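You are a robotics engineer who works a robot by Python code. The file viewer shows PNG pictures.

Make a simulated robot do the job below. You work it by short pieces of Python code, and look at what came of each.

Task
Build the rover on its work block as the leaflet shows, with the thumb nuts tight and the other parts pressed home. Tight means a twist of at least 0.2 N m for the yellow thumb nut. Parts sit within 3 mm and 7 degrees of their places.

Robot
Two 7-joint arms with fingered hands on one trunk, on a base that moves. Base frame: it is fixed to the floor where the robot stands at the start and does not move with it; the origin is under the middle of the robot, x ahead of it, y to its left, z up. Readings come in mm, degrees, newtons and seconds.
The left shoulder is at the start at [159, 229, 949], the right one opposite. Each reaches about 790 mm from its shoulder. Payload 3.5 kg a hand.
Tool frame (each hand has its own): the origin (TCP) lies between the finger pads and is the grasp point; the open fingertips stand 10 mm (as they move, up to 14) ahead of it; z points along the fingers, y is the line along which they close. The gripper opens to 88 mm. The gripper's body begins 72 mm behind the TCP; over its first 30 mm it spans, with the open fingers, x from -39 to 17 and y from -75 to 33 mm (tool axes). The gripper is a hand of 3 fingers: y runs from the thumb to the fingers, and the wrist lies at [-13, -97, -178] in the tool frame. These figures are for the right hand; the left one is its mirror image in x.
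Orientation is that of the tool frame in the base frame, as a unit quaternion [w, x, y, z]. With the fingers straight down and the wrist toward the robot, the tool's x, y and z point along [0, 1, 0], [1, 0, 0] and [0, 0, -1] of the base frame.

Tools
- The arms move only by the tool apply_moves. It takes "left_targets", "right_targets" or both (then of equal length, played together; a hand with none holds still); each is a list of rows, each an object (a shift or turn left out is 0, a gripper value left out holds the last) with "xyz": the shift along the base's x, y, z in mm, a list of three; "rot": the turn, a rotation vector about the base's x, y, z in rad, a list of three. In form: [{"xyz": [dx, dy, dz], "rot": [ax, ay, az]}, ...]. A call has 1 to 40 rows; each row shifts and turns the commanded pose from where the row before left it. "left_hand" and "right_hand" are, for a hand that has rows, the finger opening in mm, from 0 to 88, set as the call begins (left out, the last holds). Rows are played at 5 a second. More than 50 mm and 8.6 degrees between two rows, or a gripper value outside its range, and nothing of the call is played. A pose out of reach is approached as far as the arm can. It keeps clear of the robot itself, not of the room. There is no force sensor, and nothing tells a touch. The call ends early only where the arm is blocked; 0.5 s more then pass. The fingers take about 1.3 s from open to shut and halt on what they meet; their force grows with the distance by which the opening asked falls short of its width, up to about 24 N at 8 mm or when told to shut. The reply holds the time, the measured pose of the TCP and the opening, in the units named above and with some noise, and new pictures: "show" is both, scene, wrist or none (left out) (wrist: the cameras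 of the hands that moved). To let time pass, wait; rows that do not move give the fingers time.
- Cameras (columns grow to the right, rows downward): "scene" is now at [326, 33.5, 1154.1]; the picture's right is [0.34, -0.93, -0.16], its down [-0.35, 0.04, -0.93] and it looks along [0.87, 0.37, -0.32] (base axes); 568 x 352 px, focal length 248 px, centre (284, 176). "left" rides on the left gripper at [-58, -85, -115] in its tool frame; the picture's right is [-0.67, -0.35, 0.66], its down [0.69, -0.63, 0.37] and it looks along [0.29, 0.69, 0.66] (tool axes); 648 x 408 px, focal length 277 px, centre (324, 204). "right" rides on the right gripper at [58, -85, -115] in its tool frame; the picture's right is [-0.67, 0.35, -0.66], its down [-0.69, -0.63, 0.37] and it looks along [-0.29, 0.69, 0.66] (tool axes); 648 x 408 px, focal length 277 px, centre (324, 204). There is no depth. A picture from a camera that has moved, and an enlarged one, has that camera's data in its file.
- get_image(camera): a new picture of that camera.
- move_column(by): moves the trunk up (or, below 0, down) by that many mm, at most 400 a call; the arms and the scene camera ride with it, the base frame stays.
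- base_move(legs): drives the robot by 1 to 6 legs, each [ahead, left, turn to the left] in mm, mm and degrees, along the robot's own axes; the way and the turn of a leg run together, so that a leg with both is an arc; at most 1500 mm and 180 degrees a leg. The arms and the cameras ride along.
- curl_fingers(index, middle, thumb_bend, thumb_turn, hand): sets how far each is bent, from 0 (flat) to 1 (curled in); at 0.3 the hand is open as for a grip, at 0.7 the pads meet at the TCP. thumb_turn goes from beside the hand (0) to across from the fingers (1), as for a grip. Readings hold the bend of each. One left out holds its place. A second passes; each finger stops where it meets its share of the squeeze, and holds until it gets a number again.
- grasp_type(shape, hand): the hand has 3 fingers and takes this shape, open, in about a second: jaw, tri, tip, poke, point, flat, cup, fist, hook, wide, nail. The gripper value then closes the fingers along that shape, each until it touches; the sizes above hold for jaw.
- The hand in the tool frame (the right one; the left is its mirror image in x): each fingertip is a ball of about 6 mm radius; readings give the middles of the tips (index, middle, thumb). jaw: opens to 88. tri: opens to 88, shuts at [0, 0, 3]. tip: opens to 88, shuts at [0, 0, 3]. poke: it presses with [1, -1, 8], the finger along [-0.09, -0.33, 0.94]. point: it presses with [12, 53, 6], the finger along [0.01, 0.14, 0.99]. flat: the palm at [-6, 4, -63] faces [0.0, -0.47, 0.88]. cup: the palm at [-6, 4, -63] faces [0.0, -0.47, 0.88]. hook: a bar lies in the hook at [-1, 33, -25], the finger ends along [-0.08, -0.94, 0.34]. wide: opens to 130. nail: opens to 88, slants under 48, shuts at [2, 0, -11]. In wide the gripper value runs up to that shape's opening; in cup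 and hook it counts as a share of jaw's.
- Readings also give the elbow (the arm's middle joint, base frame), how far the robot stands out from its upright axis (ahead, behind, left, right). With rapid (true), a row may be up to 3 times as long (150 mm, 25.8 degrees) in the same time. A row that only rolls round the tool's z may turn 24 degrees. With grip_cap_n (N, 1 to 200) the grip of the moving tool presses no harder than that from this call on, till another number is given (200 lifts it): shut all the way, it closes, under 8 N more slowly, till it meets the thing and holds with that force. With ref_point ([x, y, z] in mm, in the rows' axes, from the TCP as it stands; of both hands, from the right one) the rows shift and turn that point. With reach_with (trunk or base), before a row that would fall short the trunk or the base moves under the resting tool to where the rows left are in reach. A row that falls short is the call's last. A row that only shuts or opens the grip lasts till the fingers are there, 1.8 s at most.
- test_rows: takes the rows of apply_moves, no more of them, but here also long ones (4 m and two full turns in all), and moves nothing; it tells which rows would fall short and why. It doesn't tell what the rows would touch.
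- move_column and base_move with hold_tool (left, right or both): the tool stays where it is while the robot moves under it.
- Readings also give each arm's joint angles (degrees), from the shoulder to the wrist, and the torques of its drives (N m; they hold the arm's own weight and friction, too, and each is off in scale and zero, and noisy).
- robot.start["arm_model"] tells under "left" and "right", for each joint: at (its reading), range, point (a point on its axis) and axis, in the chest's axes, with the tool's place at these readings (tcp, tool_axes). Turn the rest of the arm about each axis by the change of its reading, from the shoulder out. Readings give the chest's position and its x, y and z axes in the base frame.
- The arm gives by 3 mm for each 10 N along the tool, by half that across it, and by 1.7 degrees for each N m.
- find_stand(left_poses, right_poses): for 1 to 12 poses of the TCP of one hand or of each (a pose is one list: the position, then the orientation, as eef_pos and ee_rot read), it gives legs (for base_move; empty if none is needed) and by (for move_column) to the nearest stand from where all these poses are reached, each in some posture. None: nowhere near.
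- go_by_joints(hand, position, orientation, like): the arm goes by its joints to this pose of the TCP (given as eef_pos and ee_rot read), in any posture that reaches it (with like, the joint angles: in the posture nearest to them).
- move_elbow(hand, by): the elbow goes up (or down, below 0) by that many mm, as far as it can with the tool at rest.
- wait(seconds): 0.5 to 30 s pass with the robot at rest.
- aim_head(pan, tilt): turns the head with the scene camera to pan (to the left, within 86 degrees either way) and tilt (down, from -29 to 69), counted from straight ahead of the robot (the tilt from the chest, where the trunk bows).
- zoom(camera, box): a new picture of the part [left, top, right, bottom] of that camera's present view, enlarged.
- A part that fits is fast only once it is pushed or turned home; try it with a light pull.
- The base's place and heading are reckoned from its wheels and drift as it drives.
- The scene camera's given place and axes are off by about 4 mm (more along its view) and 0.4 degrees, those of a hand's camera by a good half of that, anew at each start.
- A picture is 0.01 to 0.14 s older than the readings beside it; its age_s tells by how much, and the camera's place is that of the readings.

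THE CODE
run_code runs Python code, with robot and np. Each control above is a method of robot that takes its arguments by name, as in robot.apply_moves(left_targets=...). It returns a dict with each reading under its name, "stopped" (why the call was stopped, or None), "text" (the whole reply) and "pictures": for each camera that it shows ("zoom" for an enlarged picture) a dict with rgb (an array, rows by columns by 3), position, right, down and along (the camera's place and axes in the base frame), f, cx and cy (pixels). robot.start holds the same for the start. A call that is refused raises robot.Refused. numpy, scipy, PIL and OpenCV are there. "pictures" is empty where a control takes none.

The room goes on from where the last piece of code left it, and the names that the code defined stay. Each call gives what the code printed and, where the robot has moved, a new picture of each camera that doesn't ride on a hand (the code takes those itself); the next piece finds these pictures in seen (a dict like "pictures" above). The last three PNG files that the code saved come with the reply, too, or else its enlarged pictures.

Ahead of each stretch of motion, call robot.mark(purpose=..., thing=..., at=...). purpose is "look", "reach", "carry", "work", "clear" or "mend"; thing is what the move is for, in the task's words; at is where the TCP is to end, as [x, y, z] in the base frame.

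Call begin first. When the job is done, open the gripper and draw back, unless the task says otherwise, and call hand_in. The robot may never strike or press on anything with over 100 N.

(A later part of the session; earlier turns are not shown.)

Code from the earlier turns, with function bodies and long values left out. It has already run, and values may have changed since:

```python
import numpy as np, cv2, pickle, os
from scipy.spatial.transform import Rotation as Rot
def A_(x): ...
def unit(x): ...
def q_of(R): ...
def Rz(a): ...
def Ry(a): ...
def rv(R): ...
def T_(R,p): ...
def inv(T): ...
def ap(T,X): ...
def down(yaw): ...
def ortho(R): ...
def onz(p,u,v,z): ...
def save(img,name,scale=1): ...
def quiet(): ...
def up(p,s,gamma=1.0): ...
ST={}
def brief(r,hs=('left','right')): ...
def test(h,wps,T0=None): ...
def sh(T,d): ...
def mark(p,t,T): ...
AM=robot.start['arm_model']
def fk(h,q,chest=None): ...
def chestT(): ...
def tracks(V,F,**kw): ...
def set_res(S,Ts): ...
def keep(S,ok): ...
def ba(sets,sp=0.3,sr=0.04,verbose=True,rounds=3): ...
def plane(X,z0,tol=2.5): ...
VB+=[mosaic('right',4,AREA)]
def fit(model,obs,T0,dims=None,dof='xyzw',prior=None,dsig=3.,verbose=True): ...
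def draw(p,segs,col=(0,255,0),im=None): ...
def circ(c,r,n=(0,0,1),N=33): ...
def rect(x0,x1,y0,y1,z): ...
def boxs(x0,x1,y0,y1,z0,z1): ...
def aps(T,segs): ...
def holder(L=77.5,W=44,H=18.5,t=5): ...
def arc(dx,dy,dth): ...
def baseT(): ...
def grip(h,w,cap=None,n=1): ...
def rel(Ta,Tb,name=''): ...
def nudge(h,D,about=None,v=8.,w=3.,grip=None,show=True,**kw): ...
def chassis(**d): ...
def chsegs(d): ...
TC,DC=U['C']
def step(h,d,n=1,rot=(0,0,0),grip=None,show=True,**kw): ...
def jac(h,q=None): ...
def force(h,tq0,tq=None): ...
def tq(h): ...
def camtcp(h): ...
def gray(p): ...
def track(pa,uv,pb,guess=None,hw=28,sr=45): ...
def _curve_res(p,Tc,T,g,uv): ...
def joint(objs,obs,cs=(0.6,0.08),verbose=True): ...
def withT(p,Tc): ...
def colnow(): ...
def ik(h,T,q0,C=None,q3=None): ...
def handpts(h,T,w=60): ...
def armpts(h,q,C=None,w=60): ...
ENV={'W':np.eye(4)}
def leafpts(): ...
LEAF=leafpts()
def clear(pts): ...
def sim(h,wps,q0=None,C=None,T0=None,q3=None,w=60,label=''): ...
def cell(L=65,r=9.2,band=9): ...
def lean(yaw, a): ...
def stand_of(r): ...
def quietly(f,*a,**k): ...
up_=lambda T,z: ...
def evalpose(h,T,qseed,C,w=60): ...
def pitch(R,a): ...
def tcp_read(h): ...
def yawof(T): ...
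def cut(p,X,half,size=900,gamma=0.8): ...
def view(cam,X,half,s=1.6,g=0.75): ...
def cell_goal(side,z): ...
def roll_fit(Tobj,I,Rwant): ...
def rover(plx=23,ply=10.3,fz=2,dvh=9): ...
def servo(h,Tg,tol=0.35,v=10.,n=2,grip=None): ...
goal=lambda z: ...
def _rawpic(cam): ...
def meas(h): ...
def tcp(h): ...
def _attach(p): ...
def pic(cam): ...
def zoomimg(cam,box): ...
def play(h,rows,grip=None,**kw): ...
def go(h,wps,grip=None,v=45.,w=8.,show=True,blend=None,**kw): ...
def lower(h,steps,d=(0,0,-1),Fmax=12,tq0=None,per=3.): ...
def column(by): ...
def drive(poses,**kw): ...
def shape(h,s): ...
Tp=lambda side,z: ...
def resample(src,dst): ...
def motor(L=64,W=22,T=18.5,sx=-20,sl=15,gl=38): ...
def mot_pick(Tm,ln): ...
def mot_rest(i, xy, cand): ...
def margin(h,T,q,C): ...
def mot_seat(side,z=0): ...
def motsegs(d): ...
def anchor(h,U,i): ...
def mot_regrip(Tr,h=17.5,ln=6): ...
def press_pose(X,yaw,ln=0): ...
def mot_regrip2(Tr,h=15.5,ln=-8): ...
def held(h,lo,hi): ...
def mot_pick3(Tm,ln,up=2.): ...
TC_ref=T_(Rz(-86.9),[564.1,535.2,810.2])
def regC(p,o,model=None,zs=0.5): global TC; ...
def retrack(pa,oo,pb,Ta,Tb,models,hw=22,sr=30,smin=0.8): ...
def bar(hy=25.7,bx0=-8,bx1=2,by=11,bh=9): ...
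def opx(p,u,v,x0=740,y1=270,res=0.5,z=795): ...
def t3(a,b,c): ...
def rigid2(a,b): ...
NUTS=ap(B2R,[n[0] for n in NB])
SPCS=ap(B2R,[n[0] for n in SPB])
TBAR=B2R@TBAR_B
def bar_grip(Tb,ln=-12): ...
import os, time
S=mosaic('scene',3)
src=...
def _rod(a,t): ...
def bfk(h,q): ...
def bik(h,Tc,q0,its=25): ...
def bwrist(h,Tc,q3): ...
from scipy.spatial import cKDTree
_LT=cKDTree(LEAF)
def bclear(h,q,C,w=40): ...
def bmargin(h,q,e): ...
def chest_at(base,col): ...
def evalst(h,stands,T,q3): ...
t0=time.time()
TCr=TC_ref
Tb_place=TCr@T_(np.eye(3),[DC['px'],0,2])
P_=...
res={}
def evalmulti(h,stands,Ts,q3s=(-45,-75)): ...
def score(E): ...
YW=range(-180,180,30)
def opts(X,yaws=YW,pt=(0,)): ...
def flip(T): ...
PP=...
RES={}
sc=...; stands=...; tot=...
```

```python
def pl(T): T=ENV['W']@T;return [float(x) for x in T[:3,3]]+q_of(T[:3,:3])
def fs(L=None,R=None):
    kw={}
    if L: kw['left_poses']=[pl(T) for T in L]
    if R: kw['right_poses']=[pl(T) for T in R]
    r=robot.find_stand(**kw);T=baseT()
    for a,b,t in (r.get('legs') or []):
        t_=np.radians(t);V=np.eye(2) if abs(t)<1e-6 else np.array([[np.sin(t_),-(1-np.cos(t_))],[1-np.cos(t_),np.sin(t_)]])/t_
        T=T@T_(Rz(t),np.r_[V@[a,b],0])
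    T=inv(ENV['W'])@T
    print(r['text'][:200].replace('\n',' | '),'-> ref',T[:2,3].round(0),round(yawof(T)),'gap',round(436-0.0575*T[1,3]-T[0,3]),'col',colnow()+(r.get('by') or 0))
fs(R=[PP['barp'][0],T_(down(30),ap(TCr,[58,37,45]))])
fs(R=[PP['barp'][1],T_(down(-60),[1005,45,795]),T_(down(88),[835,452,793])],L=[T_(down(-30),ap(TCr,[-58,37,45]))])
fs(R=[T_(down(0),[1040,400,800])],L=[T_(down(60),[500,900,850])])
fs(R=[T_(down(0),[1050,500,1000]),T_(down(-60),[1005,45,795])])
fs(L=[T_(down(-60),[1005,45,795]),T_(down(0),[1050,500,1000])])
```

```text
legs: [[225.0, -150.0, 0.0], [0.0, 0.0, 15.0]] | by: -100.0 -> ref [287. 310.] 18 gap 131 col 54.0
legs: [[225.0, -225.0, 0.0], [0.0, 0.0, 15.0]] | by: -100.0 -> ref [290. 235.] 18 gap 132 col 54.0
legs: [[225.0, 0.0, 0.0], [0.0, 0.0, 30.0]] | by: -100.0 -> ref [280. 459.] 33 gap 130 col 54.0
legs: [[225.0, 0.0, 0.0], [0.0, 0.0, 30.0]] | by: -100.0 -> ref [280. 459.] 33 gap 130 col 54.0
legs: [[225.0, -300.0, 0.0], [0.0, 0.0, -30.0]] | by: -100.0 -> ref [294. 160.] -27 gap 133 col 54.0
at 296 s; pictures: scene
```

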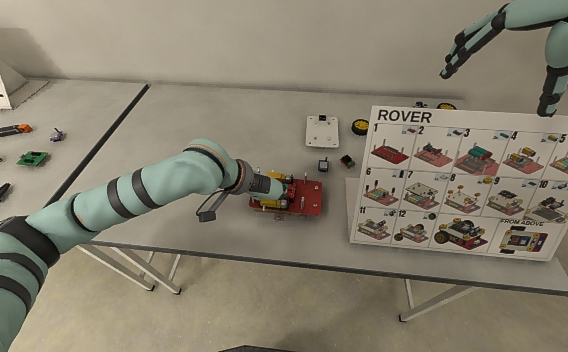

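```python
stands=[(436-0.0575*y-g,y,hd,c) for y,g,hd,c in [(400,150,60,300),(400,150,45,300),(450,150,50,300),(450,150,50,250),(500,150,55,280),(350,150,55,340),(420,150,55,350),(300,150,55,300)]]
Q3=(-30,-50,-70,-90);yw=list(range(-180,180,30))
STUD={'RR':[-58.75,-36.85],'RL':[-58.75,36.85],'FR':[58.75,-36.85],'FL':[58.75,36.85]}
EE={k:evalmulti('right',stands,opts(ap(TCr,v+[42]),yw),Q3) for k,v in STUD.items()}
EE['sp3']=evalmulti('right',stands,opts(SPCS[3],yw),Q3);EE['n0']=evalmulti('right',stands,opts(NUTS[0],yw),Q3)
EB=evalmulti('right',stands,PP['barp']+PP['barq'],Q3)
print('yaw',yw)
for i,s in enumerate(stands):
    print(np.round(s),'bar pick -112,68; place 3,-177: margins',EB[:,:,i,0].min(0).round(0),'leaf',EB[:,:,i,1].T.round(0).tolist())
    for k,E in EE.items(): print('  ',k,'leaf',' '.join('%4d'%x for x in E[:,:,i,1].min(0)),' mg',' '.join('%3d'%x for x in E[:,:,i,0].min(0)))
```

```text
yaw [-180, -150, -120, -90, -60, -30, 0, 30, 60, 90, 120, 150]
[263. 400.  60. 300.] bar pick -112,68; place 3,-177: margins [ 31. -99.  12.  26.] leaf [[64.0, 76.0, 85.0, 91.0], [48.0, 51.0, 50.0, -18.0], [36.0, -39.0, -43.0, -34.0], [0.0, 22.0, 34.0, 44.0]]
   RR leaf  -53  -41  -39  -50  -29   -3  -48  -41  -43  -42  -40  -50  mg  36  17 -99 -99 -99 -99 -99  12  14  13  19  27
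   RL leaf  -12  -28  -43  -38  -24  -49  -46  -48  -53  -36   -9   -4  mg  45  22 -99 -99 -99 -99   3   8  16  19  26  36
   FR leaf  -18  -46  -43  -45  -54  -43  -45  -47  -46  -23  -35  -27  mg  19  23 -99 -99 -99 -99 -99   4   1   2   6  13
   FL leaf   29    0  -32  -49  -21  -45  -44  -43  -29  -39   -3   34  mg  28  32 -99 -99 -99 -99   9   5   4   8  15  22
   sp3 leaf   70  107  117  104   75   51   39   42   54   49    6   35  mg  25  41  33  25   3   1   7  10  18  24 -99 -99
   n0 leaf  104  103   90   63   28    5   -1    7   30   63   84   96  mg  38  39  38  15   0   1  12  10  12  18  26  33
[263. 400.  45. 300.] bar pick -112,68; place 3,-177: margins [ 20. -99.  18.  37.] leaf [[35.0, 44.0, 52.0, 57.0], [22.0, 11.0, 45.0, 41.0], [36.0, 12.0, -49.0, -40.0], [-56.0, -10.0, 15.0, 26.0]]
   RR leaf  -43  -44  -33  -14  -13   -7  -48  -49  -42  -47  -47  -42  mg  32 -99 -56 -99 -99 -99 -13  -5  14  23  29  39
   RL leaf  -45  -57  -24   -8   -3  -38  -46  -49  -43  -39  -50  -41  mg  37   3 -99 -99 -99 -99   0  21  26  29  38  48
   FR leaf  -47  -40  -43  -50  -42  -29  -49  -52  -42  -38  -38  -41  mg  29 -99 -99 -99 -99 -99 -99  10   7   8  14  22
   FL leaf  -38  -41  -48  -32  -29  -45  -40  -40  -38  -41  -46  -46  mg  40  -4 -99 -99 -99 -99  16  12  11  15  23  32
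   sp3 leaf   43   54   63   61   47   28   21   27   36   39   21   22  mg  22  30  23  15   9  -1  20  29  37  35 -99 -99
   n0 leaf   44   39   31   14   -5  -22  -25  -14    9   31   44   48  mg  52  38  24   6  -7  -5  16  30  32  40  50  57
[260. 450.  50. 300.] bar pick -112,68; place 3,-177: margins [-99. -99.  11.  28.] leaf [[45.0, 52.0, 30.0, 48.0], [10.0, 34.0, -1.0, 66.0], [36.0, 4.0, -49.0, -45.0], [-49.0, 8.0, 21.0, 32.0]]
   RR leaf  -48  -48  -35  -20   -1  -29  -44  -47  -41  -50  -42  -51  mg  36 -15 -99 -99 -99 -99 -99   3  12  13  18  27
   RL leaf  -38  -38  -33  -29    7  -47  -52  -49  -40  -51  -42  -32  mg  43   6 -99 -99 -99 -99   9  16  16  19  27  37
   FR leaf  -46  -51  -45  -38  -34  -23  -55  -48  -14  -12  -31  -45  mg  19   7 -99 -99 -99 -99 -99   3   1   3   8  14
   FL leaf  -12  -31  -39  -41  -38  -54  -43  -36  -19  -41   -6    9  mg  30  20 -99 -99 -99 -99   8   4   5  10  17  24
   sp3 leaf   31   62   80   76   57   35   24   27   30    2   16   23  mg -99  37  38  29   9   0  18  22  35 -99 -99 -99
   n0 leaf   67   67   59   39   11   -9  -14   -6   15   38   53   63  mg  52  46  27   9  -5  -1  20  18  22  30  40  48
[260. 450.  50. 250.] bar pick -112,68; place 3,-177: margins [ 30. -99.  -3.  17.] leaf [[30.0, 44.0, 55.0, 62.0], [7.0, 3.0, 21.0, -49.0], [36.0, -34.0, -50.0, -39.0], [-36.0, 17.0, 26.0, 34.0]]
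   RR leaf  -45  -52  -40  -19    4  -19  -49  -40  -51  -44  -48  -48  mg  26 -99 -99 -99 -99 -99 -99 -99   2   3   8  17
   RL leaf  -35  -35  -40  -37  -25  -19  -51  -49  -47  -55  -42  -31  mg  36  -3 -99 -99 -99 -99 -99   8   5   9  17  27
   FR leaf  -51  -53  -34  -36  -26   -6  -45  -45  -45  -23  -36  -29  mg   9   7 -68 -99 -99 -99 -99  -7  -9  -7  -2   4
   FL leaf   -7  -31  -35  -35  -21  -43  -50  -44  -37  -40   -3   23  mg  20  22 -99 -99 -99 -99 -13  -5  -5   0   7  14
   sp3 leaf   33   72   94   91   69   47   35   36   40   17  -10   -1  mg  24  51  40  30   9   5   8  12  23  19 -99 -99
   n0 leaf   82   83   76   56   25    4    0    6   27   52   69   76  mg  45  46  41  21  -2  -2  12   9  13  21  31  40
[257. 500.  55. 280.] bar pick -112,68; place 3,-177: margins [-99. -99.   2.  17.] leaf [[28.0, 24.0, 50.0, 65.0], [2.0, 19.0, -5.0, -37.0], [36.0, -11.0, -42.0, -43.0], [3.0, 19.0, 30.0, 39.0]]
   RR leaf  -57  -47  -34  -25   -6  -19  -50  -51  -50  -41  -51  -38  mg  20   9 -99 -99 -99 -99 -99   4   0   1   6  13
   RL leaf   -9  -33  -38  -31  -10  -55  -46  -45  -42  -32    5    9  mg  30  21 -99 -99 -99 -99  -1   4   3   7  14  23
   FR leaf  -15  -33  -43  -45  -12  -24  -47  -32   -5   -4  -28  -22  mg   8  10 -99 -99 -99 -99 -99  -4  -5  -2   0   5
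   FL leaf   42   18  -26  -42  -25  -41  -43  -11  -14  -34   -3   35  mg  19  20  -4 -99 -99 -99  -2  -3  -1   3  10  15
   sp3 leaf  -33   45   89   87   63   38   23   19  -37    4   14   13  mg -99  19  36  24   3  10  10  19 -99 -99 -99 -99
   n0 leaf   82   88   82   58   25    2   -6   -1   18   39   54   68  mg  38  37  33  23  -5   5   7   7  12  21  31  37
[266. 350.  55. 340.] bar pick -112,68; place 3,-177: margins [ 19. -99.  25.  44.] leaf [[62.0, 72.0, 81.0, 87.0], [35.0, 25.0, 76.0, 65.0], [36.0, -5.0, -43.0, -34.0], [-54.0, 9.0, 22.0, 34.0]]
   RR leaf  -43  -26  -10   32    7  -15  -42  -52  -35  -51  -46  -43  mg  38  23 -99 -99 -99 -99   5  10  22  32  38  42
   RL leaf  -29  -29  -10    4  -19  -30  -38  -50  -43  -43  -52  -34  mg  44  26   0 -99 -99  -1  -2  19  35  37  45  50
   FR leaf  -46  -42  -45  -48  -38  -37  -49  -52  -26  -25  -38  -43  mg  37  15 -99 -99 -99 -99   1  18  16  16  21  29
   FL leaf  -18  -37  -48  -42  -46  -48  -41  -49  -30  -38  -16  -10  mg  46  22 -99 -99 -99 -99  13  17  19  22  29  38
   sp3 leaf   76   93   96   84   62   40   32   39   56   64   55   56  mg  28  43  31  16   3  -4  22  22  28  39  10 -99
   n0 leaf   80   75   59   38   11  -13  -17   -5   20   51   71   79  mg  55  38  25  11  -7  -2  17  25  27  33  41  49
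[262. 420.  55. 350.] bar pick -112,68; place 3,-177: margins [-99. -99.  23.  38.] leaf [[60.0, 59.0, 89.0, 53.0], [52.0, 55.0, 36.0, 13.0], [36.0, 15.0, -29.0, -27.0], [-29.0, 8.0, 23.0, 36.0]]
   RR leaf  -43  -30  -21  -11   -8  -24  -47  -52  -28  -38  -36  -39  mg  45  18 -99 -99 -99 -99   7  14  23  24  29  37
   RL leaf  -25  -38  -31  -14  -33  -38  -36  -44  -34  -34  -35  -24  mg  50  23 -99 -99 -99 -99   5  17  26  29  36  46
   FR leaf  -40  -34  -40  -47  -34  -33  -40  -28   -5   -9  -31  -36  mg  29  22 -99 -99 -99 -99   6  14  12  13  18  23
   FL leaf    3  -24  -51  -35  -41  -38  -26  -13  -16  -40   -6   14  mg  39  30 -99 -99 -99  -7  19  15  15  19  26  33
   sp3 leaf   55   76   90   81   58   35   25   29   35   32   34   47  mg -99  25  36  23   6   0  21  25  27 -99 -99 -99
   n0 leaf   78   76   65   40   10  -12  -16   -8   15   41   60   71  mg  52  43  23   3  -3   0  22  21  25  32  41  48
[269. 300.  55. 300.] bar pick -112,68; place 3,-177: margins [19. 38. 12. 43.] leaf [[62.0, 85.0, 102.0, 112.0], [57.0, 72.0, 84.0, 92.0], [36.0, -39.0, -46.0, -44.0], [-46.0, 8.0, 26.0, 34.0]]
   RR leaf  -49  -37  -14    5    4  -19  -48  -44  -47  -45  -53  -47  mg  35  21 -99 -99 -99 -99   4   7  17  30  38  39
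   RL leaf  -30  -37  -11    1  -22  -42  -55  -48  -46  -43  -47  -35  mg  41  24   0 -99 -99 -99  -3  19  34  38  47  47
   FR leaf  -37  -46  -51  -42  -46  -20  -50  -49  -53  -44  -53  -38  mg  37   6 -99 -99 -99 -99 -99   6  14  14  19  28
   FL leaf  -29  -39  -38  -41  -40  -55  -46  -44  -41  -43  -29  -23  mg  47  15 -99 -99 -99 -99   8  12  17  20  27  37
   sp3 leaf   93  101  103   91   69   48   42   50   71   87   92   90  mg  54  49  33  18   1  -6  15  18  22  31  42  49
   n0 leaf   82   73   60   39   14   -5  -12    2   30   62   82   87  mg  56  42  33  22   0  -4  13  27  27  32  40  49
at 296 s; pictures: none, as the robot has not moved
```

```python
stands=[(436-0.0575*y-g,y,hd,c) for y,g,hd,c in [(200,150,-60,280),(275,150,-65,280),(275,150,-50,280),(200,150,-45,280),(330,150,-60,250),(330,150,-75,280),(380,150,-70,220),(260,150,-55,330)]]
EE={k:evalmulti('left',stands,opts(ap(TCr,v+[42]),yw),Q3) for k,v in STUD.items()}
EE['sp3']=evalmulti('left',stands,opts(SPCS[3],yw),Q3);EE['n0']=evalmulti('left',stands,opts(NUTS[0],yw),Q3)
EB=evalmulti('left',stands,PP['barp']+PP['barq'],Q3)
print('yaw',yw)
for i,s in enumerate(stands):
    print(np.round(s),'bar pick -112,68; place 3,-177: margins',EB[:,:,i,0].min(0).round(0),'leaf',EB[:,:,i,1].T.round(0).tolist())
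    for k,E in EE.items(): print('  ',k,'leaf',' '.join('%4d'%x for x in E[:,:,i,1].min(0)),' mg',' '.join('%3d'%x for x in E[:,:,i,0].min(0)))
```

```text
yaw [-180, -150, -120, -90, -60, -30, 0, 30, 60, 90, 120, 150]
[274. 200. -60. 280.] bar pick -112,68; place 3,-177: margins [39. -0. -8. 10.] leaf [[45.0, 61.0, 75.0, 87.0], [14.0, 32.0, 49.0, 63.0], [40.0, 40.0, 40.0, 40.0], [46.0, 46.0, 46.0, 45.0]]
   RR leaf  138  149  144  142  141  140  137  130  101   91   82  103  mg -12 -13 -15 -17 -20 -22 -23 -22 -17 -12  -9 -10
   RL leaf  155  152  145  143  142  142  140  110  100   76   83  118  mg  -7  -9 -10 -13 -16 -18 -19 -17 -12  -7  -5  -6
   FR leaf   44   67   58   60   62   74   89   55   10   -1   -9   -3  mg   0  -7 -12 -16 -18 -19 -18 -14  -5  -1   0   6
   FL leaf   76   78   82   83   93   95   46   -2    9  -23  -15   32  mg   2  -3  -8 -12 -14 -14 -12  -5   1   2   7   9
   sp3 leaf   42   46   53   57   49   28    7   -1    0    9   24   37  mg  34  57  57  48  43  39  17  -4  11   3  11  25
   n0 leaf   48   63   79   88   60   30    9  -11   -7    6   20   33  mg  51  55  46  35  27  23   1   3   5   0  17  36
[270. 275. -65. 280.] bar pick -112,68; place 3,-177: margins [ 19. -99.  -4.  15.] leaf [[48.0, 54.0, 60.0, 65.0], [28.0, 20.0, -7.0, -5.0], [40.0, 40.0, 40.0, 40.0], [46.0, 46.0, 46.0, 46.0]]
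   RR leaf  149  153  152  151  151  150  146  130  101   96   86  108  mg -10 -14 -17 -19 -22 -23 -24 -21 -14  -7  -4  -6
   RL leaf  158  155  153  152  151  150  146  110  101   80   88  123  mg  -7 -10 -13 -16 -18 -19 -19 -15  -8  -2   0  -3
   FR leaf   44   67   58   60   62   74   89   55   10   -1  -12   -3  mg   6  -2  -9 -13 -16 -17 -16 -10  -3  -4  -2   2
   FL leaf   76   78   82   83   93   95   46   -2    9  -23  -15   32  mg   8   0  -6 -10 -12 -11  -7  -1  -3   0   4  10
   sp3 leaf   48   47   51   54   45   26    8    0    1   14   32   41  mg  15  46  57  54  49  44  19  -1   6  19 -99 -99
   n0 leaf   46   61   78   87   67   39   11   -6   -3    7   20   33  mg  50  57  48  38  30  26   0   1   2   0  16  35
[270. 275. -50. 280.] bar pick -112,68; place 3,-177: margins [-99. -99.   2.  16.] leaf [[46.0, 43.0, 42.0, 69.0], [29.0, 12.0, -10.0, 12.0], [40.0, 40.0, 40.0, 40.0], [46.0, 46.0, 46.0, 46.0]]
   RR leaf  160  184  175  177  179  187  178  130  101  105   90  113  mg   5  -1  -7 -11 -14 -15 -14  -9   0   0   2   8
   RL leaf  177  183  184  185  186  186  152  110  101   83   88  126  mg  11   4  -2  -7 -10 -10  -8  -1   2   4  10  17
   FR leaf   44   67   58   60   62   74   89   55   10   -1   -4   -3  mg   6   9   7   0  -3  -4  -2  -4  -5 -99  -1   2
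   FL leaf   76   78   82   83   93   95   46   -2    9  -23  -15   32  mg  17  19  13   5   2   3  -1  -3  -2   1   6  12
   sp3 leaf   32   37   20    5  -10  -30  -44  -29   -4   10   25   37  mg -99 -99  44  45  57  54  31  10   0 -99 -99 -99
   n0 leaf    5   14   39   55   35   12   -4  -47  -52  -39  -19   -2  mg  42  45  57  47  39  36  12  -6   1 -99   2  21
[274. 200. -45. 280.] bar pick -112,68; place 3,-177: margins [-99. -99.   6.  20.] leaf [[28.0, 41.0, 49.0, 38.0], [29.0, 21.0, 1.0, 29.0], [40.0, 40.0, 40.0, 40.0], [46.0, 46.0, 46.0, 46.0]]
   RR leaf  156  179  175  177  178  178  176  130  101  105   90  113  mg   1  -2  -7 -11 -14 -16 -15 -12  -5   2   7   6
   RL leaf  170  178  177  177  178  178  152  110  101   83   88  126  mg   9   5   0  -5  -9 -11 -10  -5   2   9  13  13
   FR leaf   44   67   58   60   62   74   89   55   10   -1   -4   -3  mg  11  11   2  -4  -7  -8  -6  -1  -4  -3   0   5
   FL leaf   76   78   82   83   93   95   46   -2    9  -23  -15   32  mg  22  19   9   1  -1  -1   2   0  -1   2   8  15
   sp3 leaf   15   27   10   -2  -20  -42  -54  -51  -28    8   27   18  mg -99  28  54  47  56  52  29   4  -1   6 -99 -99
   n0 leaf   -3    1   22   42   18   -2  -18  -44  -53  -55  -30  -14  mg  40  46  56  44  35  31  14  -2  -2 -99 -99  16
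[267. 330. -60. 250.] bar pick -112,68; place 3,-177: margins [-99. -99.  -5.   8.] leaf [[42.0, 32.0, 42.0, 22.0], [15.0, -3.0, -22.0, 42.0], [40.0, 40.0, 40.0, 40.0], [46.0, 46.0, 46.0, 46.0]]
   RR leaf  150  152  153  155  156  156  154  130  101  105   90  113  mg  -4 -11 -16 -20 -22 -23 -22 -17  -6  -8  -5   0
   RL leaf  152  152  153  154  154  154  151  110  101   83   88  126  mg  -3  -9 -14 -17 -18 -18 -15  -7  -5  -4   1   5
   FR leaf   44   67   58   60   62   74   89   52    6   -1   -8   -3  mg  -1   0   0  -6 -10 -11 -10 -99 -99 -99  -8  -5
   FL leaf   76   78   82   83   93   95   46   -2    9  -23  -15   32  mg   8  10   1  -3  -4  -4  -8 -11 -10  -6   0   4
   sp3 leaf   33   30   18   15    6  -13  -25  -26  -13    0   18    0  mg -99  20  54  53  57  54  26   5  -4 -99 -99 -99
   n0 leaf   10   31   56   66   60   33   -3  -36  -38  -10  -10    0  mg  37  57  52  40  32  30   5   2 -99 -52  -5  23
[267. 330. -75. 280.] bar pick -112,68; place 3,-177: margins [ 10. -99.  -5.  12.] leaf [[52.0, 52.0, 53.0, 53.0], [28.0, 7.0, 43.0, -5.0], [40.0, 40.0, 40.0, 40.0], [46.0, 46.0, 46.0, 46.0]]
   RR leaf  145  147  146  146  146  144  138  124  101   86   82  105  mg -12 -16 -20 -22 -25 -27 -27 -24 -17  -8  -5  -8
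   RL leaf  153  151  149  147  146  144  139  110   99   76   86  122  mg -10 -14 -16 -19 -21 -22 -21 -17  -9  -4  -3  -6
   FR leaf   44   67   58   60   62   74   89   54   10  -13  -19   -3  mg   3  -4 -11 -15 -18 -20 -19 -99  -4  -5  -3   0
   FL leaf   76   78   82   83   93   95   46   -2    4  -23  -15   32  mg   4  -3  -9 -12 -14 -13  -8  -2  -3  -1   3   9
   sp3 leaf   26   56   68   75   68   49   29   20   15   22   31   23  mg -99  43  57  39  51  41  17   0   6  20 -99 -99
   n0 leaf   64   82   97  102   75   43   26   19   18   26   37   50  mg  57  57  49  38  30  19  -3   3  13  14  27  35
[264. 380. -70. 220.] bar pick -112,68; place 3,-177: margins [-99. -99. -99.   1.] leaf [[16.0, 17.0, 15.0, 16.0], [-2.0, -21.0, -33.0, -20.0], [40.0, 40.0, 40.0, 39.0], [46.0, 46.0, 46.0, 46.0]]
   RR leaf  120  122  124  126  129  129  127  120  101   98   89  111  mg -14 -20 -24 -27 -29 -31 -30 -26 -14 -15 -12  -6
   RL leaf  122  122  123  124  125  125  122  110  101   83   86  115  mg -17 -21 -23 -25 -26 -25 -22 -14 -12 -10  -4  -8
   FR leaf   44   67   58   60   62   74   88   19   -8  -16  -16   -3  mg  -8  -5  -8 -14 -17 -19 -99 -99 -99 -99 -15 -11
   FL leaf   76   78   82   83   93   95   46   -2    5  -23  -15   32  mg   2  -5 -11 -13 -12 -10 -15 -17 -17 -12  -7  -1
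   sp3 leaf   19   15   16   22   17    1  -13  -24  -17   -5   -3  -11  mg -99  37  57  55  52  51  23   0   3 -99 -99 -99
   n0 leaf   16   37   59   68   59   34    4  -15  -51  -16   -4    3  mg  53  57  46  34  26  25   1   4 -99 -58   0  24
[271. 260. -55. 330.] bar pick -112,68; place 3,-177: margins [-99. -99.   7.  26.] leaf [[69.0, 73.0, 62.0, 94.0], [45.0, 30.0, 9.0, 44.0], [40.0, 40.0, 40.0, 40.0], [46.0, 46.0, 46.0, 46.0]]
   RR leaf  158  184  175  177  179  189  178  130  101  105   90  113  mg   5   0  -3  -7 -10 -12 -12  -8  -2   5   9   9
   RL leaf  174  189  185  187  193  205  152  110  101   83   88  126  mg  11   6   1  -2  -6  -7  -6  -1   5  12  15  15
   FR leaf   44   67   58   60   62   74   89   55   10   -1   -4   -3  mg  16  13   5   0  -3  -5  -3   1   5   6   8  12
   FL leaf   76   78   82   83   93   95   46   -2    9  -23  -15   32  mg  26  19  11   5   2   1   5   7   7  10  15  21
   sp3 leaf   62   60   50   36   20    0  -16  -18   13   23   54   60  mg -99 -99  39  45  57  54  28   9   2 -99 -99 -99
   n0 leaf   35   39   54   54   26   -4  -24  -38  -33  -14    8   26  mg  46  51  57  53  45  36  10  -7  12  15  22  35
at 296 s; pictures: none, as the robot has not moved
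```

```python
Wi=inv(ENV['W'])
print('feet',[ap(Wi,onz(S,u,v,0)).round(0) for u,v in ((1208,962),(535,880),(455,870))],'base nose',[(z,ap(inv(baseT()),onz(S,735,1037,z)).round(0)) for z in (150,250,350)],[(z,ap(inv(baseT()),onz(S,890,1053,z)).round(0)) for z in (150,250,350)])
print('leg upper',[ap(Wi,onz(S,1410,862,z)).round(0) for z in (300,450,600)])
stands=[(436-0.0575*y-g,y,hd,c) for y in (50,100,150,200) for g in (150,) for hd in (-30,-40,-50,-60) for c in (260,310,360)]
yw2=[-180,-150,-120,-90,-60]
EE={k:evalmulti('left',stands,opts(ap(TCr,v+[35]),yw2),Q3) for k,v in STUD.items()}
for k,X in (('sp0',SPCS[0]),('sp3',SPCS[3]),('n0',NUTS[0]),('n3',NUTS[3])): EE[k]=evalmulti('left',stands,opts(X,yw2),Q3)
EE['barp']=evalmulti('left',stands,PP['barp'][:1],Q3);EE['barq']=evalmulti('left',stands,PP['barq'][:1],Q3)
def sc2(E): return np.minimum(E[...,0]*4,E[...,1]).min(0)
sc={k:sc2(E).max(0) for k,E in EE.items()};tot=np.min([v for k,v in sc.items() if k[:3]!='bar'],0)
for i in np.argsort(-tot)[:16]: print(np.round(stands[i]),round(tot[i]),{k:(round(sc[k][i]),yw2[sc2(EE[k])[:,i].argmax()]) for k in EE})
```

```text
feet [array([493., -28.,   1.]), array([ 447., 1051.,    1.]), array([ 441., 1191.,    1.])] base nose [(150, array([234., 187., 150.])), (250, array([228., 171., 250.])), (350, array([222., 156., 350.]))] [(150, array([239., -15., 150.])), (250, array([233., -13., 250.])), (350, array([226., -11., 350.]))]
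leg upper [array([ 586., -185.,  301.]), array([532., -89., 451.]), array([478.,   7., 601.])]
[283.  50. -50. 360.] 35 {'RR': (61, -90), 'RL': (95, -150), 'FR': (35, -180), 'FL': (67, -180), 'sp0': (91, -120), 'sp3': (68, -150), 'n0': (68, -120), 'n3': (49, -150), 'barp': (-396, -180), 'barq': (-4, -180)}
[277. 150. -50. 360.] 32 {'RR': (32, -180), 'RL': (64, -180), 'FR': (46, -150), 'FL': (79, -180), 'sp0': (70, -90), 'sp3': (54, -120), 'n0': (49, -120), 'n3': (46, -150), 'barp': (-396, -180), 'barq': (17, -180)}
[274. 200. -50. 360.] 32 {'RR': (43, -180), 'RL': (74, -180), 'FR': (65, -150), 'FL': (80, -150), 'sp0': (63, -90), 'sp3': (54, -120), 'n0': (42, -120), 'n3': (32, -120), 'barp': (-396, -180), 'barq': (33, -180)}
[280. 100. -50. 360.] 30 {'RR': (30, -150), 'RL': (68, -150), 'FR': (43, -180), 'FL': (74, -180), 'sp0': (81, -120), 'sp3': (66, -150), 'n0': (59, -120), 'n3': (48, -180), 'barp': (-396, -180), 'barq': (4, -180)}
[283.  50. -40. 360.] 26 {'RR': (75, -120), 'RL': (128, -150), 'FR': (67, -150), 'FL': (84, -120), 'sp0': (48, -120), 'sp3': (59, -150), 'n0': (26, -120), 'n3': (38, -180), 'barp': (-396, -180), 'barq': (25, -180)}
[277. 150. -40. 360.] 19 {'RR': (76, -180), 'RL': (116, -180), 'FR': (67, -150), 'FL': (84, -120), 'sp0': (59, -180), 'sp3': (48, -120), 'n0': (21, -180), 'n3': (19, -120), 'barp': (-396, -180), 'barq': (40, -180)}
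[280. 100. -40. 360.] 18 {'RR': (68, -180), 'RL': (111, -150), 'FR': (67, -150), 'FL': (84, -120), 'sp0': (46, -180), 'sp3': (36, -120), 'n0': (18, -150), 'n3': (44, -150), 'barp': (-396, -180), 'barq': (36, -180)}
[280. 100. -40. 310.] 13 {'RR': (34, -180), 'RL': (77, -180), 'FR': (49, -150), 'FL': (80, -150), 'sp0': (37, -90), 'sp3': (32, -150), 'n0': (13, -90), 'n3': (19, -180), 'barp': (-396, -180), 'barq': (13, -180)}
[274. 200. -50. 310.] 13 {'RR': (13, -180), 'RL': (42, -180), 'FR': (45, -180), 'FL': (79, -180), 'sp0': (71, -90), 'sp3': (49, -150), 'n0': (47, -90), 'n3': (27, -150), 'barp': (-396, -180), 'barq': (14, -180)}
[277. 150. -40. 310.] 13 {'RR': (45, -180), 'RL': (86, -180), 'FR': (67, -150), 'FL': (80, -150), 'sp0': (35, -90), 'sp3': (17, -120), 'n0': (13, -90), 'n3': (16, -150), 'barp': (-396, -180), 'barq': (32, -180)}
[283.  50. -40. 310.] 12 {'RR': (36, -150), 'RL': (86, -150), 'FR': (42, -180), 'FL': (76, -150), 'sp0': (46, -90), 'sp3': (34, -180), 'n0': (22, -120), 'n3': (12, -180), 'barp': (-396, -180), 'barq': (-1, -180)}
[280. 100. -60. 360.] 10 {'RR': (17, -120), 'RL': (56, -120), 'FR': (10, -180), 'FL': (34, -180), 'sp0': (126, -120), 'sp3': (102, -90), 'n0': (100, -150), 'n3': (82, -120), 'barp': (-396, -180), 'barq': (-20, -180)}
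[274. 200. -60. 360.] 7 {'RR': (7, -180), 'RL': (31, -180), 'FR': (45, -180), 'FL': (67, -180), 'sp0': (104, -120), 'sp3': (78, -150), 'n0': (83, -120), 'n3': (60, -150), 'barp': (-396, -180), 'barq': (3, -180)}
[283.  50. -30. 360.] 5 {'RR': (121, -150), 'RL': (157, -150), 'FR': (67, -150), 'FL': (86, -90), 'sp0': (44, -180), 'sp3': (36, -120), 'n0': (10, -180), 'n3': (5, -120), 'barp': (-396, -180), 'barq': (40, -180)}
[283.  50. -50. 310.] 3 {'RR': (15, -120), 'RL': (59, -120), 'FR': (3, -180), 'FL': (33, -180), 'sp0': (97, -120), 'sp3': (65, -90), 'n0': (78, -120), 'n3': (47, -90), 'barp': (50, -180), 'barq': (-31, -180)}
[280. 100. -30. 360.] 3 {'RR': (121, -180), 'RL': (170, -150), 'FR': (67, -150), 'FL': (90, -60), 'sp0': (48, -150), 'sp3': (3, -90), 'n0': (24, -180), 'n3': (22, -120), 'barp': (-396, -180), 'barq': (40, -180)}
at 296 s; pictures: none, as the robot has not moved
```

```python
Q3b=(-35,-60,-85)
stP=[(436-0.0575*y-g,y,hd,c) for y in (270,310,350) for g in (155,) for hd in (-65,-75,-85,-95) for c in (190,220,250,280)]
EP={}
for k,X in (('sp0',SPCS[0]),('sp3',SPCS[3]),('n0',NUTS[0]),('n3',NUTS[3]),('wB',[1005,45,795])): EP[k]=evalmulti('left',stP,opts(X,[-150,-120,-90,-60]),Q3b)
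EP['barp']=evalmulti('left',stP,PP['barp'][:1],Q3b);EP['mb']=evalmulti('left',stP,opts([926,184,798],(5,-175)),Q3b)
sc={k:sc2(E).max(0) for k,E in EP.items()};tot=np.min([v for k,v in sc.items() if k not in('wB','mb')],0)
for i in np.argsort(-tot)[:14]: print(np.round(stP[i]),round(tot[i]),{k:(round(sc[k][i]),int(sc2(EP[k])[:,i].argmax())) for k in EP})
stQ=[(436-0.0575*y-g,y,hd,c) for y in (270,310) for g in (155,) for hd in (-25,-10,5,20) for c in (190,250)]
EQ={k:evalmulti('left',stQ,opts(ap(TCr,v+[42]),yw),Q3b) for k,v in STUD.items()};EQb=evalmulti('left',stQ,PP['barq'][:1],Q3b)
print('yaw',yw)
for i,s in enumerate(stQ):
    print(np.round(s),'bar',EQb[:,0,i,0].round(0),'| RR',' '.join('%3d'%x for x in EQ['RR'][:,:,i,0].min(0)),'| FR',' '.join('%3d'%x for x in EQ['FR'][:,:,i,0].min(0)))
```

```text
[265. 270. -95. 280.] 99 {'sp0': (103, 0), 'sp3': (139, 1), 'n0': (110, 0), 'n3': (125, 1), 'wB': (108, 3), 'barp': (99, 0), 'mb': (71, 1)}
[263. 310. -95. 280.] 86 {'sp0': (130, 0), 'sp3': (142, 2), 'n0': (135, 0), 'n3': (124, 1), 'wB': (100, 3), 'barp': (86, 0), 'mb': (-25, 0)}
[265. 270. -85. 280.] 84 {'sp0': (138, 1), 'sp3': (130, 2), 'n0': (137, 1), 'n3': (119, 2), 'wB': (95, 3), 'barp': (84, 0), 'mb': (71, 1)}
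[265. 270. -95. 250.] 79 {'sp0': (79, 0), 'sp3': (123, 1), 'n0': (90, 0), 'n3': (123, 2), 'wB': (97, 3), 'barp': (88, 0), 'mb': (72, 1)}
[263. 310. -95. 250.] 78 {'sp0': (108, 0), 'sp3': (125, 2), 'n0': (119, 0), 'n3': (118, 2), 'wB': (88, 3), 'barp': (78, 0), 'mb': (64, 1)}
[265. 270. -85. 250.] 72 {'sp0': (119, 0), 'sp3': (114, 2), 'n0': (121, 1), 'n3': (107, 2), 'wB': (83, 3), 'barp': (72, 0), 'mb': (67, 1)}
[263. 310. -85. 280.] 70 {'sp0': (141, 2), 'sp3': (117, 2), 'n0': (132, 1), 'n3': (107, 2), 'wB': (84, 3), 'barp': (70, 0), 'mb': (29, 0)}
[261. 350. -95. 280.] 69 {'sp0': (136, 0), 'sp3': (131, 2), 'n0': (133, 1), 'n3': (121, 2), 'wB': (86, 3), 'barp': (69, 0), 'mb': (4, 0)}
[263. 310. -95. 220.] 66 {'sp0': (79, 0), 'sp3': (105, 2), 'n0': (95, 0), 'n3': (101, 2), 'wB': (77, 3), 'barp': (66, 0), 'mb': (55, 1)}
[261. 350. -95. 250.] 66 {'sp0': (120, 0), 'sp3': (117, 2), 'n0': (117, 0), 'n3': (111, 2), 'wB': (78, 3), 'barp': (66, 0), 'mb': (50, 1)}
[265. 270. -75. 280.] 62 {'sp0': (136, 2), 'sp3': (100, 2), 'n0': (117, 1), 'n3': (89, 2), 'wB': (73, 3), 'barp': (62, 0), 'mb': (60, 0)}
[263. 310. -85. 250.] 62 {'sp0': (128, 2), 'sp3': (105, 2), 'n0': (116, 1), 'n3': (96, 2), 'wB': (72, 3), 'barp': (62, 0), 'mb': (58, 1)}
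[265. 270. -85. 220.] 60 {'sp0': (100, 0), 'sp3': (98, 3), 'n0': (101, 1), 'n3': (91, 2), 'wB': (71, 3), 'barp': (60, 0), 'mb': (56, 1)}
[261. 350. -85. 280.] 54 {'sp0': (139, 2), 'sp3': (105, 2), 'n0': (122, 1), 'n3': (95, 2), 'wB': (70, 3), 'barp': (54, 0), 'mb': (54, 0)}
yaw [-180, -150, -120, -90, -60, -30, 0, 30, 60, 90, 120, 150]
[265. 270. -25. 190.] bar [-15. -16. -17.] | RR   5   6 -99 -99 -99  -9 -11 -18 -20 -17 -10  -1 | FR   0   0  -2  -7 -13 -19 -23 -99 -99 -99 -99  -2
[265. 270. -25. 250.] bar [-2. -3. -3.] | RR  14  18  19  16  10   4  -2  -7  -8  -5   0   7 | FR  10   9   7   2  -3  -8 -11 -10 -99 -99 -99   7
[265. 270. -10. 190.] bar [ -9. -10. -11.] | RR  11  14  14  10   3  -5 -13 -18 -16 -99 -14   5 | FR  10   8   4  -2 -10 -17 -20 -99 -99 -99 -99 -99
[265. 270. -10. 250.] bar [3. 2. 2.] | RR  21  24  23  18  11   4  -2  -6  -4 -99 -99  15 | FR  20  18  14   7   0  -5  -7  -5 -99 -99 -99 -99
[265. 270.   5. 190.] bar [ 0. -1. -2.] | RR   1  24  22  16   8  -1  -9 -11 -67 -99 -99 -99 | FR -99  21  15   7  -2  -9 -12 -38 -99 -99 -99 -99
[265. 270.   5. 250.] bar [12. 10. 10.] | RR  -7  33  31  25  17   8   1   0   2 -99 -99 -99 | FR -99  25  25  17   8   1  -1   2 -99 -99 -99 -99
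[265. 270.  20. 190.] bar [11. 10.  9.] | RR -99  -3  35  27  17   7   0  -1 -57 -99 -99 -99 | FR -99 -99  29  19   9   0  -2  -2 -99 -99 -99 -99
[265. 270.  20. 250.] bar [22. 20. 20.] | RR -99  -2  31  37  27  17  10   8   4 -99 -99 -99 | FR -99 -99  34  29  19  11   8  11 -99 -99 -99 -99
[263. 310. -25. 190.] bar [-14. -15. -15.] | RR   2   5   0 -14  -3  -9 -17 -22 -22 -17 -10  -3 | FR   0   0  -4 -10 -17 -22 -23 -99 -99 -99 -99   0
[263. 310. -25. 250.] bar [-1. -2. -2.] | RR  11  14  14  11   5   0  -6 -10  -9 -99   0   6 | FR  11   9   5   0  -5 -10 -10 -99 -99 -99 -99   0
[263. 310. -10. 190.] bar [-6. -7. -8.] | RR  10  11   9   4  -2 -10 -17 -20 -99 -99 -99   5 | FR  12   9   3  -4 -12 -18 -18 -99 -99 -99 -99 -99
[263. 310. -10. 250.] bar [6. 5. 4.] | RR  19  21  19  14   7   0  -5  -7  -4 -99 -99  -8 | FR   7  19  13   6   0  -5  -6 -99 -99 -99 -99 -99
[263. 310.   5. 190.] bar [3. 2. 1.] | RR -99  22  19  12   3  -5 -12 -12 -99 -99 -99 -99 | FR -99  19  15   6  -3  -9 -10 -99 -99 -99 -99 -99
[263. 310.   5. 250.] bar [14. 13. 13.] | RR -99  28  28  21  13   4   0   0   1 -99 -99 -99 | FR -99  18  25  16   7   1   0   5 -99 -99 -99 -99
[263. 310.  20. 190.] bar [13. 12. 12.] | RR -99 -12  32  23  13   3  -2  -2 -99 -99 -99 -99 | FR -99 -99  29  18   8   1   0 -99 -99 -99 -99 -99
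[263. 310.  20. 250.] bar [19. 23. 22.] | RR -99 -10  34  33  23  14   8   8   7 -99 -99 -99 | FR -99 -99  30  28  18  11   9  -7 -99 -99 -99 -99
at 296 s; pictures: none, as the robot has not moved
```

```python
fs(L=[T_(down(-60),[1080,100,1000]),T_(down(-90),[900,-150,1000])],R=[T_(down(-120),[-250,-150,1000])])
fs(L=[T_(down(-20),[1150,300,1100]),T_(down(-90),[900,-150,1000])],R=[T_(down(-170),[-450,200,1100])])
fs(L=[T_(down(-20),[1200,300,1200])],R=[T_(down(-170),[-450,200,1100])])
fs(L=[T_(down(0),[1230,300,1150])])
```

```text
legs: None | by: None -> ref [ 55. 449.] 3 gap 355 col 154.0
legs: None | by: None -> ref [ 55. 449.] 3 gap 355 col 154.0
legs: None | by: None -> ref [ 55. 449.] 3 gap 355 col 154.0
legs: [[750.0, -750.0, 0.0]] | by: 0.0 -> ref [ 839. -265.] 3 gap -388 col 154.0
at 299 s; pictures: scene
```

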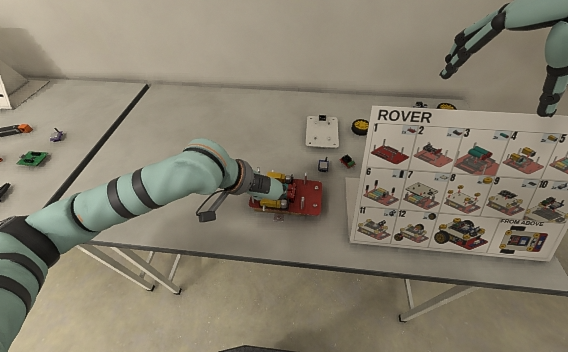

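```python
src='''
def W_(T): return ENV['W']@T if np.ndim(T)==2 else ap(ENV['W'],T)
def standT(s): return T_(Rz(s[2]),[s[0],s[1],0])
def cur_stand(s):
    T=W_(standT(s));return (float(T[0,3]),float(T[1,3]),float(yawof(T)))
def simdrive(s,qs=None,n=8):
    """clearances of both arms along the arc to stand s (current frame)"""
    B0=baseT();Cr=inv(B0)@chestT();x_,y_,h_=ST['robot x, y, heading'];d=Rz(-h_)[:2,:2]@A_([s[0]-x_,s[1]-y_]);a,b,t=arc(d[0],d[1],s[2]-h_)
    for h in ('left','right'):
        q=A_(ST[h+'_joint angles']) if not qs or h not in qs else qs[h];out=[]
        for f in np.linspace(0,1,n+1):
            t_=np.radians(t*f);V=np.eye(2) if abs(t_)<1e-6 else np.array([[np.sin(t_),-(1-np.cos(t_))],[1-np.cos(t_),np.sin(t_)]])/t_
            B=B0@T_(Rz(t*f),np.r_[V@[a*f,b*f],0]);pts,P=armpts(h,q,B@Cr);out.append(np.r_[clear(pts),fk(h,q,B@Cr)[0][:3,3],B[:2,3]])
        out=A_(out);print(h,'leaf/wall/table',out[:,:3].min(0).round(0),'tcp path',out[::2,3:5].round(0).tolist(),'z',out[0,5].round(0))
    print('base path',out[::2,6:].round(0).tolist())
'''
open('lib16.py','w').write(src);exec(src)
PST=(250,290,-78)
mark('reach','sensor bar',W_(bar_grip(TBAR,0)))
r=column(125);brief(r)
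print(inv(baseT())@chestT())
Tover=sh(bar_grip(TBAR,0),[-40,30,200])
Tpre=baseT()@inv(standT(PST))@Tover;print(Tpre[:3,3],yawof(Tpre)-90)
q=sim('left',[Tpre]);test('left',[Tpre]);simdrive(cur_stand(PST),{'left':q})
Cp=standT(cur_stand(PST))@inv(baseT())@chestT()
for q3 in (-30,-55,-80): sim('left',[W_(Tover),W_(bar_grip(TBAR,0))],q,Cp,q3=q3)
quiet()
```

```text
col 279.0 
left pos [522.7 557.1 975.6] w 0.1 elbow [ 279.4  882.9 1150.9] q [ 55.  51. -59. 109.  81. -55. -18.] tq [11.56  5.03  4.92  1.63  0.09  0.17 -0.03]
right pos [ 499.1  288.8 1289. ] w 85.6 elbow [ 297.8   -8.8 1357.2] q [ 93.  79. -51. 115. 127. -92.  41.] tq [10.25  2.42  4.86 -1.22 -0.04  0.08  0.22]
t 300.7 base [53.9, 446.9, 4.2] chest [41.2, 443.5, 1244.4] trunk [-319.0, 135.0] stopped None []
[[   1.     -0.      0.05  -12.91]
 [   0.      1.     -0.     -2.46]
 [  -0.05    0.      1.   1244.4 ]
 [   0.      0.      0.      1.  ]]
[ 379.59 1037.51  990.49] -30.162031831438746
 q [ 27. 105. -59.  82. 169. -50. -67.] err 0 margin -5(j5) leaf/wall/table [191. 527. 223.] elbow [  78.  982. 1306.]
every row is in reach
left fingertips at the last pose, as now bent (base frame): [[377.0, 1036.0, 989.0], [381.0, 1044.0, 1038.0], [381.0, 1043.0, 990.0]]
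left leaf/wall/table [163.  91. 239.] tcp path [[380.0, 1038.0], [631.0, 880.0], [812.0, 646.0], [902.0, 364.0], [889.0, 68.0]] z 990.0
right leaf/wall/table [260. 535. 539.] tcp path [[494.0, 288.0], [480.0, 137.0], [415.0, 1.0], [306.0, -105.0], [168.0, -167.0]] z 1292.0
base path [[54.0, 447.0], [121.0, 438.0], [182.0, 407.0], [227.0, 356.0], [253.0, 293.0]]
 q [  4. 101. -30.  81. 161. -53. -60.] err 0 margin 3(j5) leaf/wall/table [155. 110. 239.] elbow [ 786.  368. 1287.]
 q [ 34.  54. -30.  11. 142. -76. -81.] err 1 margin 9(j4) leaf/wall/table [43. 73. 39.] elbow [ 739.  218. 1103.]
 q [ 24. 104. -55.  82. 169. -50. -66.] err 0 margin -5(j5) leaf/wall/table [162. 110. 238.] elbow [ 785.  357. 1303.]
 q [ 36.  55. -55.  11. 166. -74. -83.] err 1 margin -2(j5) leaf/wall/table [43. 73. 39.] elbow [ 739.  218. 1103.]
 q [ 46. 105. -80.  83. 172. -49. -70.] err 0 margin -8(j5) leaf/wall/table [167. 110. 238.] elbow [ 784.  350. 1313.]
 q [ 39.  56. -80.  11. 191. -73. -86.] err 1 margin -27(j5) leaf/wall/table [43. 73. 39.] elbow [ 739.  218. 1103.]
at 301 s; pictures: scene, q.png
```

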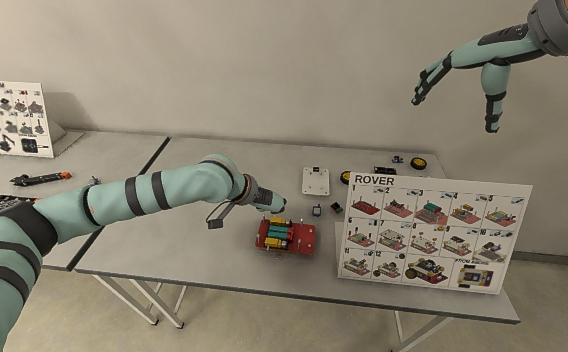

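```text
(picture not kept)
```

```python
src='''
def chest_at(base,col):
    cs=(-40,0,120,155,200,279,415);f=lambda v:np.interp(col,cs,v)
    return T_(Rz(base[2]),[base[0],base[1],0])@T_(Ry(f((30,26,13.5,10.4,7.4,2.9,1))),[f((122,104,41,25.5,9,-13,-20)),-2,f((888,934,1076,1117.7,1163,1244.4,1380))])
def table(h,st,Ts,q3s=(-10,-30,-50,-70,-90),br=-1,names=None):
    C=np.tile(chest_at(st[:3],st[3]),(len(Ts),1,1));Tc=np.linalg.inv(C)@A_(Ts);rows=[[] for T in Ts]
    for q3 in q3s:
        cand=bwrist(h,Tc,q3)
        for i in range(len(Ts)):
            c=[q[i] for q,e in cand if e[i]<1 and q[i,5]*br>0]
            if not c: rows[i].append('       --        ');continue
            q=c[0];dl,dw,X=bclear(h,q[None],C[:1]);rg=A_(AM[h]['range']);mg=np.minimum(q-rg[:,0],rg[:,1]-q)
            rows[i].append('L%3d m%3d(%d) %4d %4d %4d'%(dl[0],mg.min(),mg.argmin()+1,q[4],q[5],q[6]))
    for i,T in enumerate(Ts): print('%-8s'%(names[i] if names else round(yawof(T)-90)),' | '.join(rows[i]))
'''
open('lib16.py','a').write(src);exec(src)
st=(262,275,-85,279);print(st)
table('left',st,[bar_grip(TBAR,-8),up_(bar_grip(TBAR,-8),120)],names=['bar','bar+120'])
for st in ((262,275,-85,279),(262,275,-72,279)):
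    print(st)
    for X in (SPCS[0],SPCS[3],NUTS[0]): table('left',st,opts(X,(-150,-120,-90,-60)))
```

```text
(262, 275, -85, 279)
bar      L 60 m 30(5)  133  -50  -75 | L 82 m  9(5)  154  -42  -86 | L 97 m-11(5)  175  -39  -99 | L105 m  0(5) -163  -38 -111 | L111 m 18(5) -145  -40 -120
bar+120  L133 m 11(5)  152  -42  -72 | L144 m -9(5)  173  -37  -87 | L149 m -9(5) -173  -36  -96 | L152 m -1(5) -165  -36 -103 | L156 m  5(5) -158  -36 -107
(262, 275, -85, 279)
-150     L112 m 10(5)  153  -65  -98 | L128 m -6(5)  170  -57 -111 | L136 m-13(5) -177  -54 -121 | L139 m -4(5) -168  -54 -128 | L142 m  3(5) -160  -54 -134
-120     L130 m -2(5)  166  -34 -100 | L143 m  0(5) -163  -33 -123 | L145 m 16(5) -147  -34 -134 | L146 m 26(5) -137  -37 -141 | L147 m 26(7) -131  -39 -145
-90      L141 m 16(1) -130   -7 -151 | L141 m -1(7)  -94  -19 -173 | L141 m -1(7)  -87  -25 -173 | L141 m -1(7)  -84  -29 -173 | L141 m  0(7)  -82  -33 -172
-60      L104 m 15(1)   -8  -27  119 | L106 m 24(7)  -22  -33  147 | L107 m 14(7)  -26  -37  157 | L106 m  9(7)  -28  -40  162 | L106 m  4(7)  -30  -42  167
-150     L 64 m 25(5)  138  -84  -78 | L 90 m 11(5)  152  -74  -88 | L105 m -1(5)  165  -68  -97 | L115 m-13(5)  177  -64 -105 | L122 m -6(5) -170  -62 -112
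-120     L 84 m 30(5)  133  -50  -64 | L108 m 10(5)  153  -40  -79 | L121 m -8(5)  172  -36  -93 | L129 m -6(5) -170  -35 -105 | L135 m  7(5) -156  -35 -115
-90      L 98 m 43(1)   96  -23  -16 | L120 m 47(5)  116   -8  -32 | L131 m  8(5) -155   -4 -115 | L138 m 17(7) -109   -9 -154 | L142 m 10(7)  -97  -14 -161
-60      L 93 m 42(1)   38  -36   69 | L106 m 43(4)   23  -30   95 | L106 m 42(4)   11  -28  114 | L106 m 41(4)    2  -28  128 | L106 m 32(7)   -4  -29  139
-150     L102 m 21(5)  142  -58  -93 | L121 m  2(5)  161  -48 -109 | L130 m-12(5)  176  -44 -121 | L135 m -8(5) -172  -43 -130 | L135 m  1(5) -162  -43 -138
-120     L117 m 16(5)  147  -27  -89 | L133 m -7(5) -171  -22 -124 | L137 m 18(5) -145  -24 -144 | L137 m 18(7) -132  -28 -153 | L137 m 12(7) -123  -31 -159
-90      L107 m 19(1)    6   -4   62 | L108 m 21(7)  -65  -16  150 | L108 m 11(7)  -66  -24  160 | L108 m  6(7)  -65  -29  165 | L108 m  3(7)  -65  -33  168
-60      L 70 m 20(1)    2  -35  100 | L 73 m 28(4)  -11  -40  131 | L 73 m 26(7)  -16  -44  145 | L 73 m 17(7)  -18  -47  154 | L 73 m 11(7)  -20  -50  160
(262, 275, -72, 279)
-150     L 56 m 31(5)  132  -86  -76 | L 90 m 19(5)  144  -73  -86 | L108 m  8(5)  155  -64  -96 | L120 m -2(5)  166  -59 -104 | L129 m-12(5)  176  -56 -113
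-120     L 77 m 37(5)  126  -53  -63 | L107 m 19(5)  144  -40  -77 | L122 m  2(5)  161  -34  -92 | L131 m-13(5)  177  -32 -104 | L139 m -4(5) -168  -31 -116
-90      L 94 m 42(1)   94  -26  -21 | L118 m 44(4)  105  -10  -30 | L131 m -8(5)  172   -2  -94 | L138 m  6(7) -110   -6 -165 | L141 m -1(7)  -97  -12 -173
-60      L 89 m 35(4)   37  -36   59 | L104 m 35(4)   18  -30   89 | L105 m 34(4)    5  -29  109 | L106 m 33(4)   -3  -30  123 | L106 m 33(4)  -10  -31  134
-150     L 32 m 42(5)  121 -101  -71 | L 54 m 28(5)  135  -89  -77 | L 74 m 15(5)  148  -81  -84 | L 91 m  1(5)  162  -74  -91 | L104 m-12(5)  176  -70  -99
-120     L 33 m 50(5)  113  -71  -50 | L 66 m 36(5)  127  -57  -58 | L 91 m 22(5)  141  -47  -67 | L107 m  6(5)  157  -41  -78 | L119 m-10(5)  174  -38  -91
-90      L 33 m 60(4)   86  -49  -12 | L 74 m 59(4)   92  -33  -12 | L100 m 59(4)  100  -21  -15 | L115 m 52(5)  111  -11  -23 | L127 m 14(5)  149   -5  -59
-60      L 22 m 50(4)   50  -54   43 | L 68 m 49(4)   46  -42   59 | L 98 m 49(4)   39  -35   74 | L106 m 48(4)   31  -31   89 | L106 m 48(4)   21  -28  105
-150     L 42 m 39(5)  124  -81  -72 | L 80 m 27(5)  136  -65  -83 | L103 m 15(5)  148  -56  -93 | L115 m  4(5)  159  -50 -103 | L125 m -7(5)  171  -46 -113
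-120     L 62 m 49(5)  114  -50  -56 | L 97 m 33(5)  130  -34  -69 | L114 m 13(5)  150  -25  -86 | L124 m -7(5)  171  -22 -105 | L132 m -3(5) -167  -21 -123
-90      L 72 m 40(4)   74  -30   -6 | L104 m 39(4)   59  -13   13 | L108 m 39(4)    4   -6   72 | L108 m 38(4)  -42  -10  125 | L108 m 27(7)  -55  -15  144
-60      L 50 m 32(4)   32  -44   59 | L 70 m 31(4)   16  -39   89 | L 73 m 30(4)    6  -39  109 | L 73 m 30(4)    0  -40  122 | L 74 m 29(4)   -5  -42  133
at 301 s; pictures: none, as the robot has not moved
```

```python
PST=(262,275,-82)
Tg=bar_grip(TBAR,-8);table('left',PST+(279,),[Tg],names=['bar'])
Tover=T_(lean(-100,-8),Tg[:3,3]+A_([-70,45,190]))
Tpre=baseT()@inv(standT(PST))@Tover;print(Tpre[:3,3],yawof(Tpre)-90)
q=sim('left',[Tpre],q3=-35);t=test('left',[Tpre])
if 'every row' in t['text']:
    go('left',[Tpre],grip=36);simdrive(cur_stand(PST))
    Cp=standT(cur_stand(PST))@inv(baseT())@chestT()
    sim('left',[W_(up_(Tg,60)),W_(Tg)],None,Cp,q3=-25)
quiet()
```

```text
bar      L 51 m 36(5)  127  -53  -72 | L 74 m 17(5)  146  -45  -82 | L 90 m -3(5)  167  -40  -93 | L101 m -8(5) -172  -38 -105 | L108 m 11(5) -152  -39 -115
[ 304.7  1018.5   980.41] -13.799999999999997
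 q [-32. 135. -35. 108.  67.  33.  17.] err 0 margin 12(j2) leaf/wall/table [192. 534. 222.] elbow [ 124.  925. 1412.]
every row is in reach
left fingertips at the last pose, as now bent (base frame): [[303.0, 1017.0, 979.0], [302.0, 1019.0, 1028.0], [305.0, 1024.0, 981.0]]
left at [ 305.2 1018.3  980. ] e [ 1.5 -0.5 -1.3] [-0.4  0.2  0.3] w 36.5 q [-20. 130. -41. 109.  60.  25.  24.] elb [  94.  937. 1408.] t 304.6
left leaf/wall/table [141. 166. 227.] tcp path [[302.0, 1019.0], [565.0, 882.0], [761.0, 659.0], [863.0, 381.0], [858.0, 84.0]] z 979.0
right leaf/wall/table [260. 534. 539.] tcp path [[495.0, 290.0], [482.0, 133.0], [412.0, -9.0], [297.0, -116.0], [150.0, -175.0]] z 1291.0
base path [[54.0, 447.0], [127.0, 438.0], [192.0, 404.0], [241.0, 348.0], [265.0, 279.0]]
 q [ -1.  79. -25.  67. -58.  43.  84.] err 0 margin 35(j2) leaf/wall/table [104.  95.  98.] elbow [ 798.  328. 1173.]
 q [  4.  68. -25.  54. -63.  47.  77.] err 0 margin 52(j4) leaf/wall/table [70. 95. 38.] elbow [ 781.  309. 1119.]
at 305 s; pictures: scene, q.png
```

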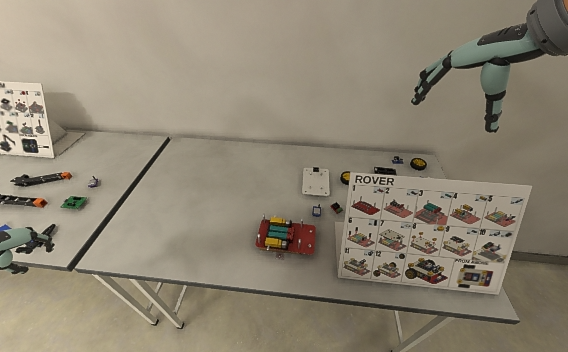

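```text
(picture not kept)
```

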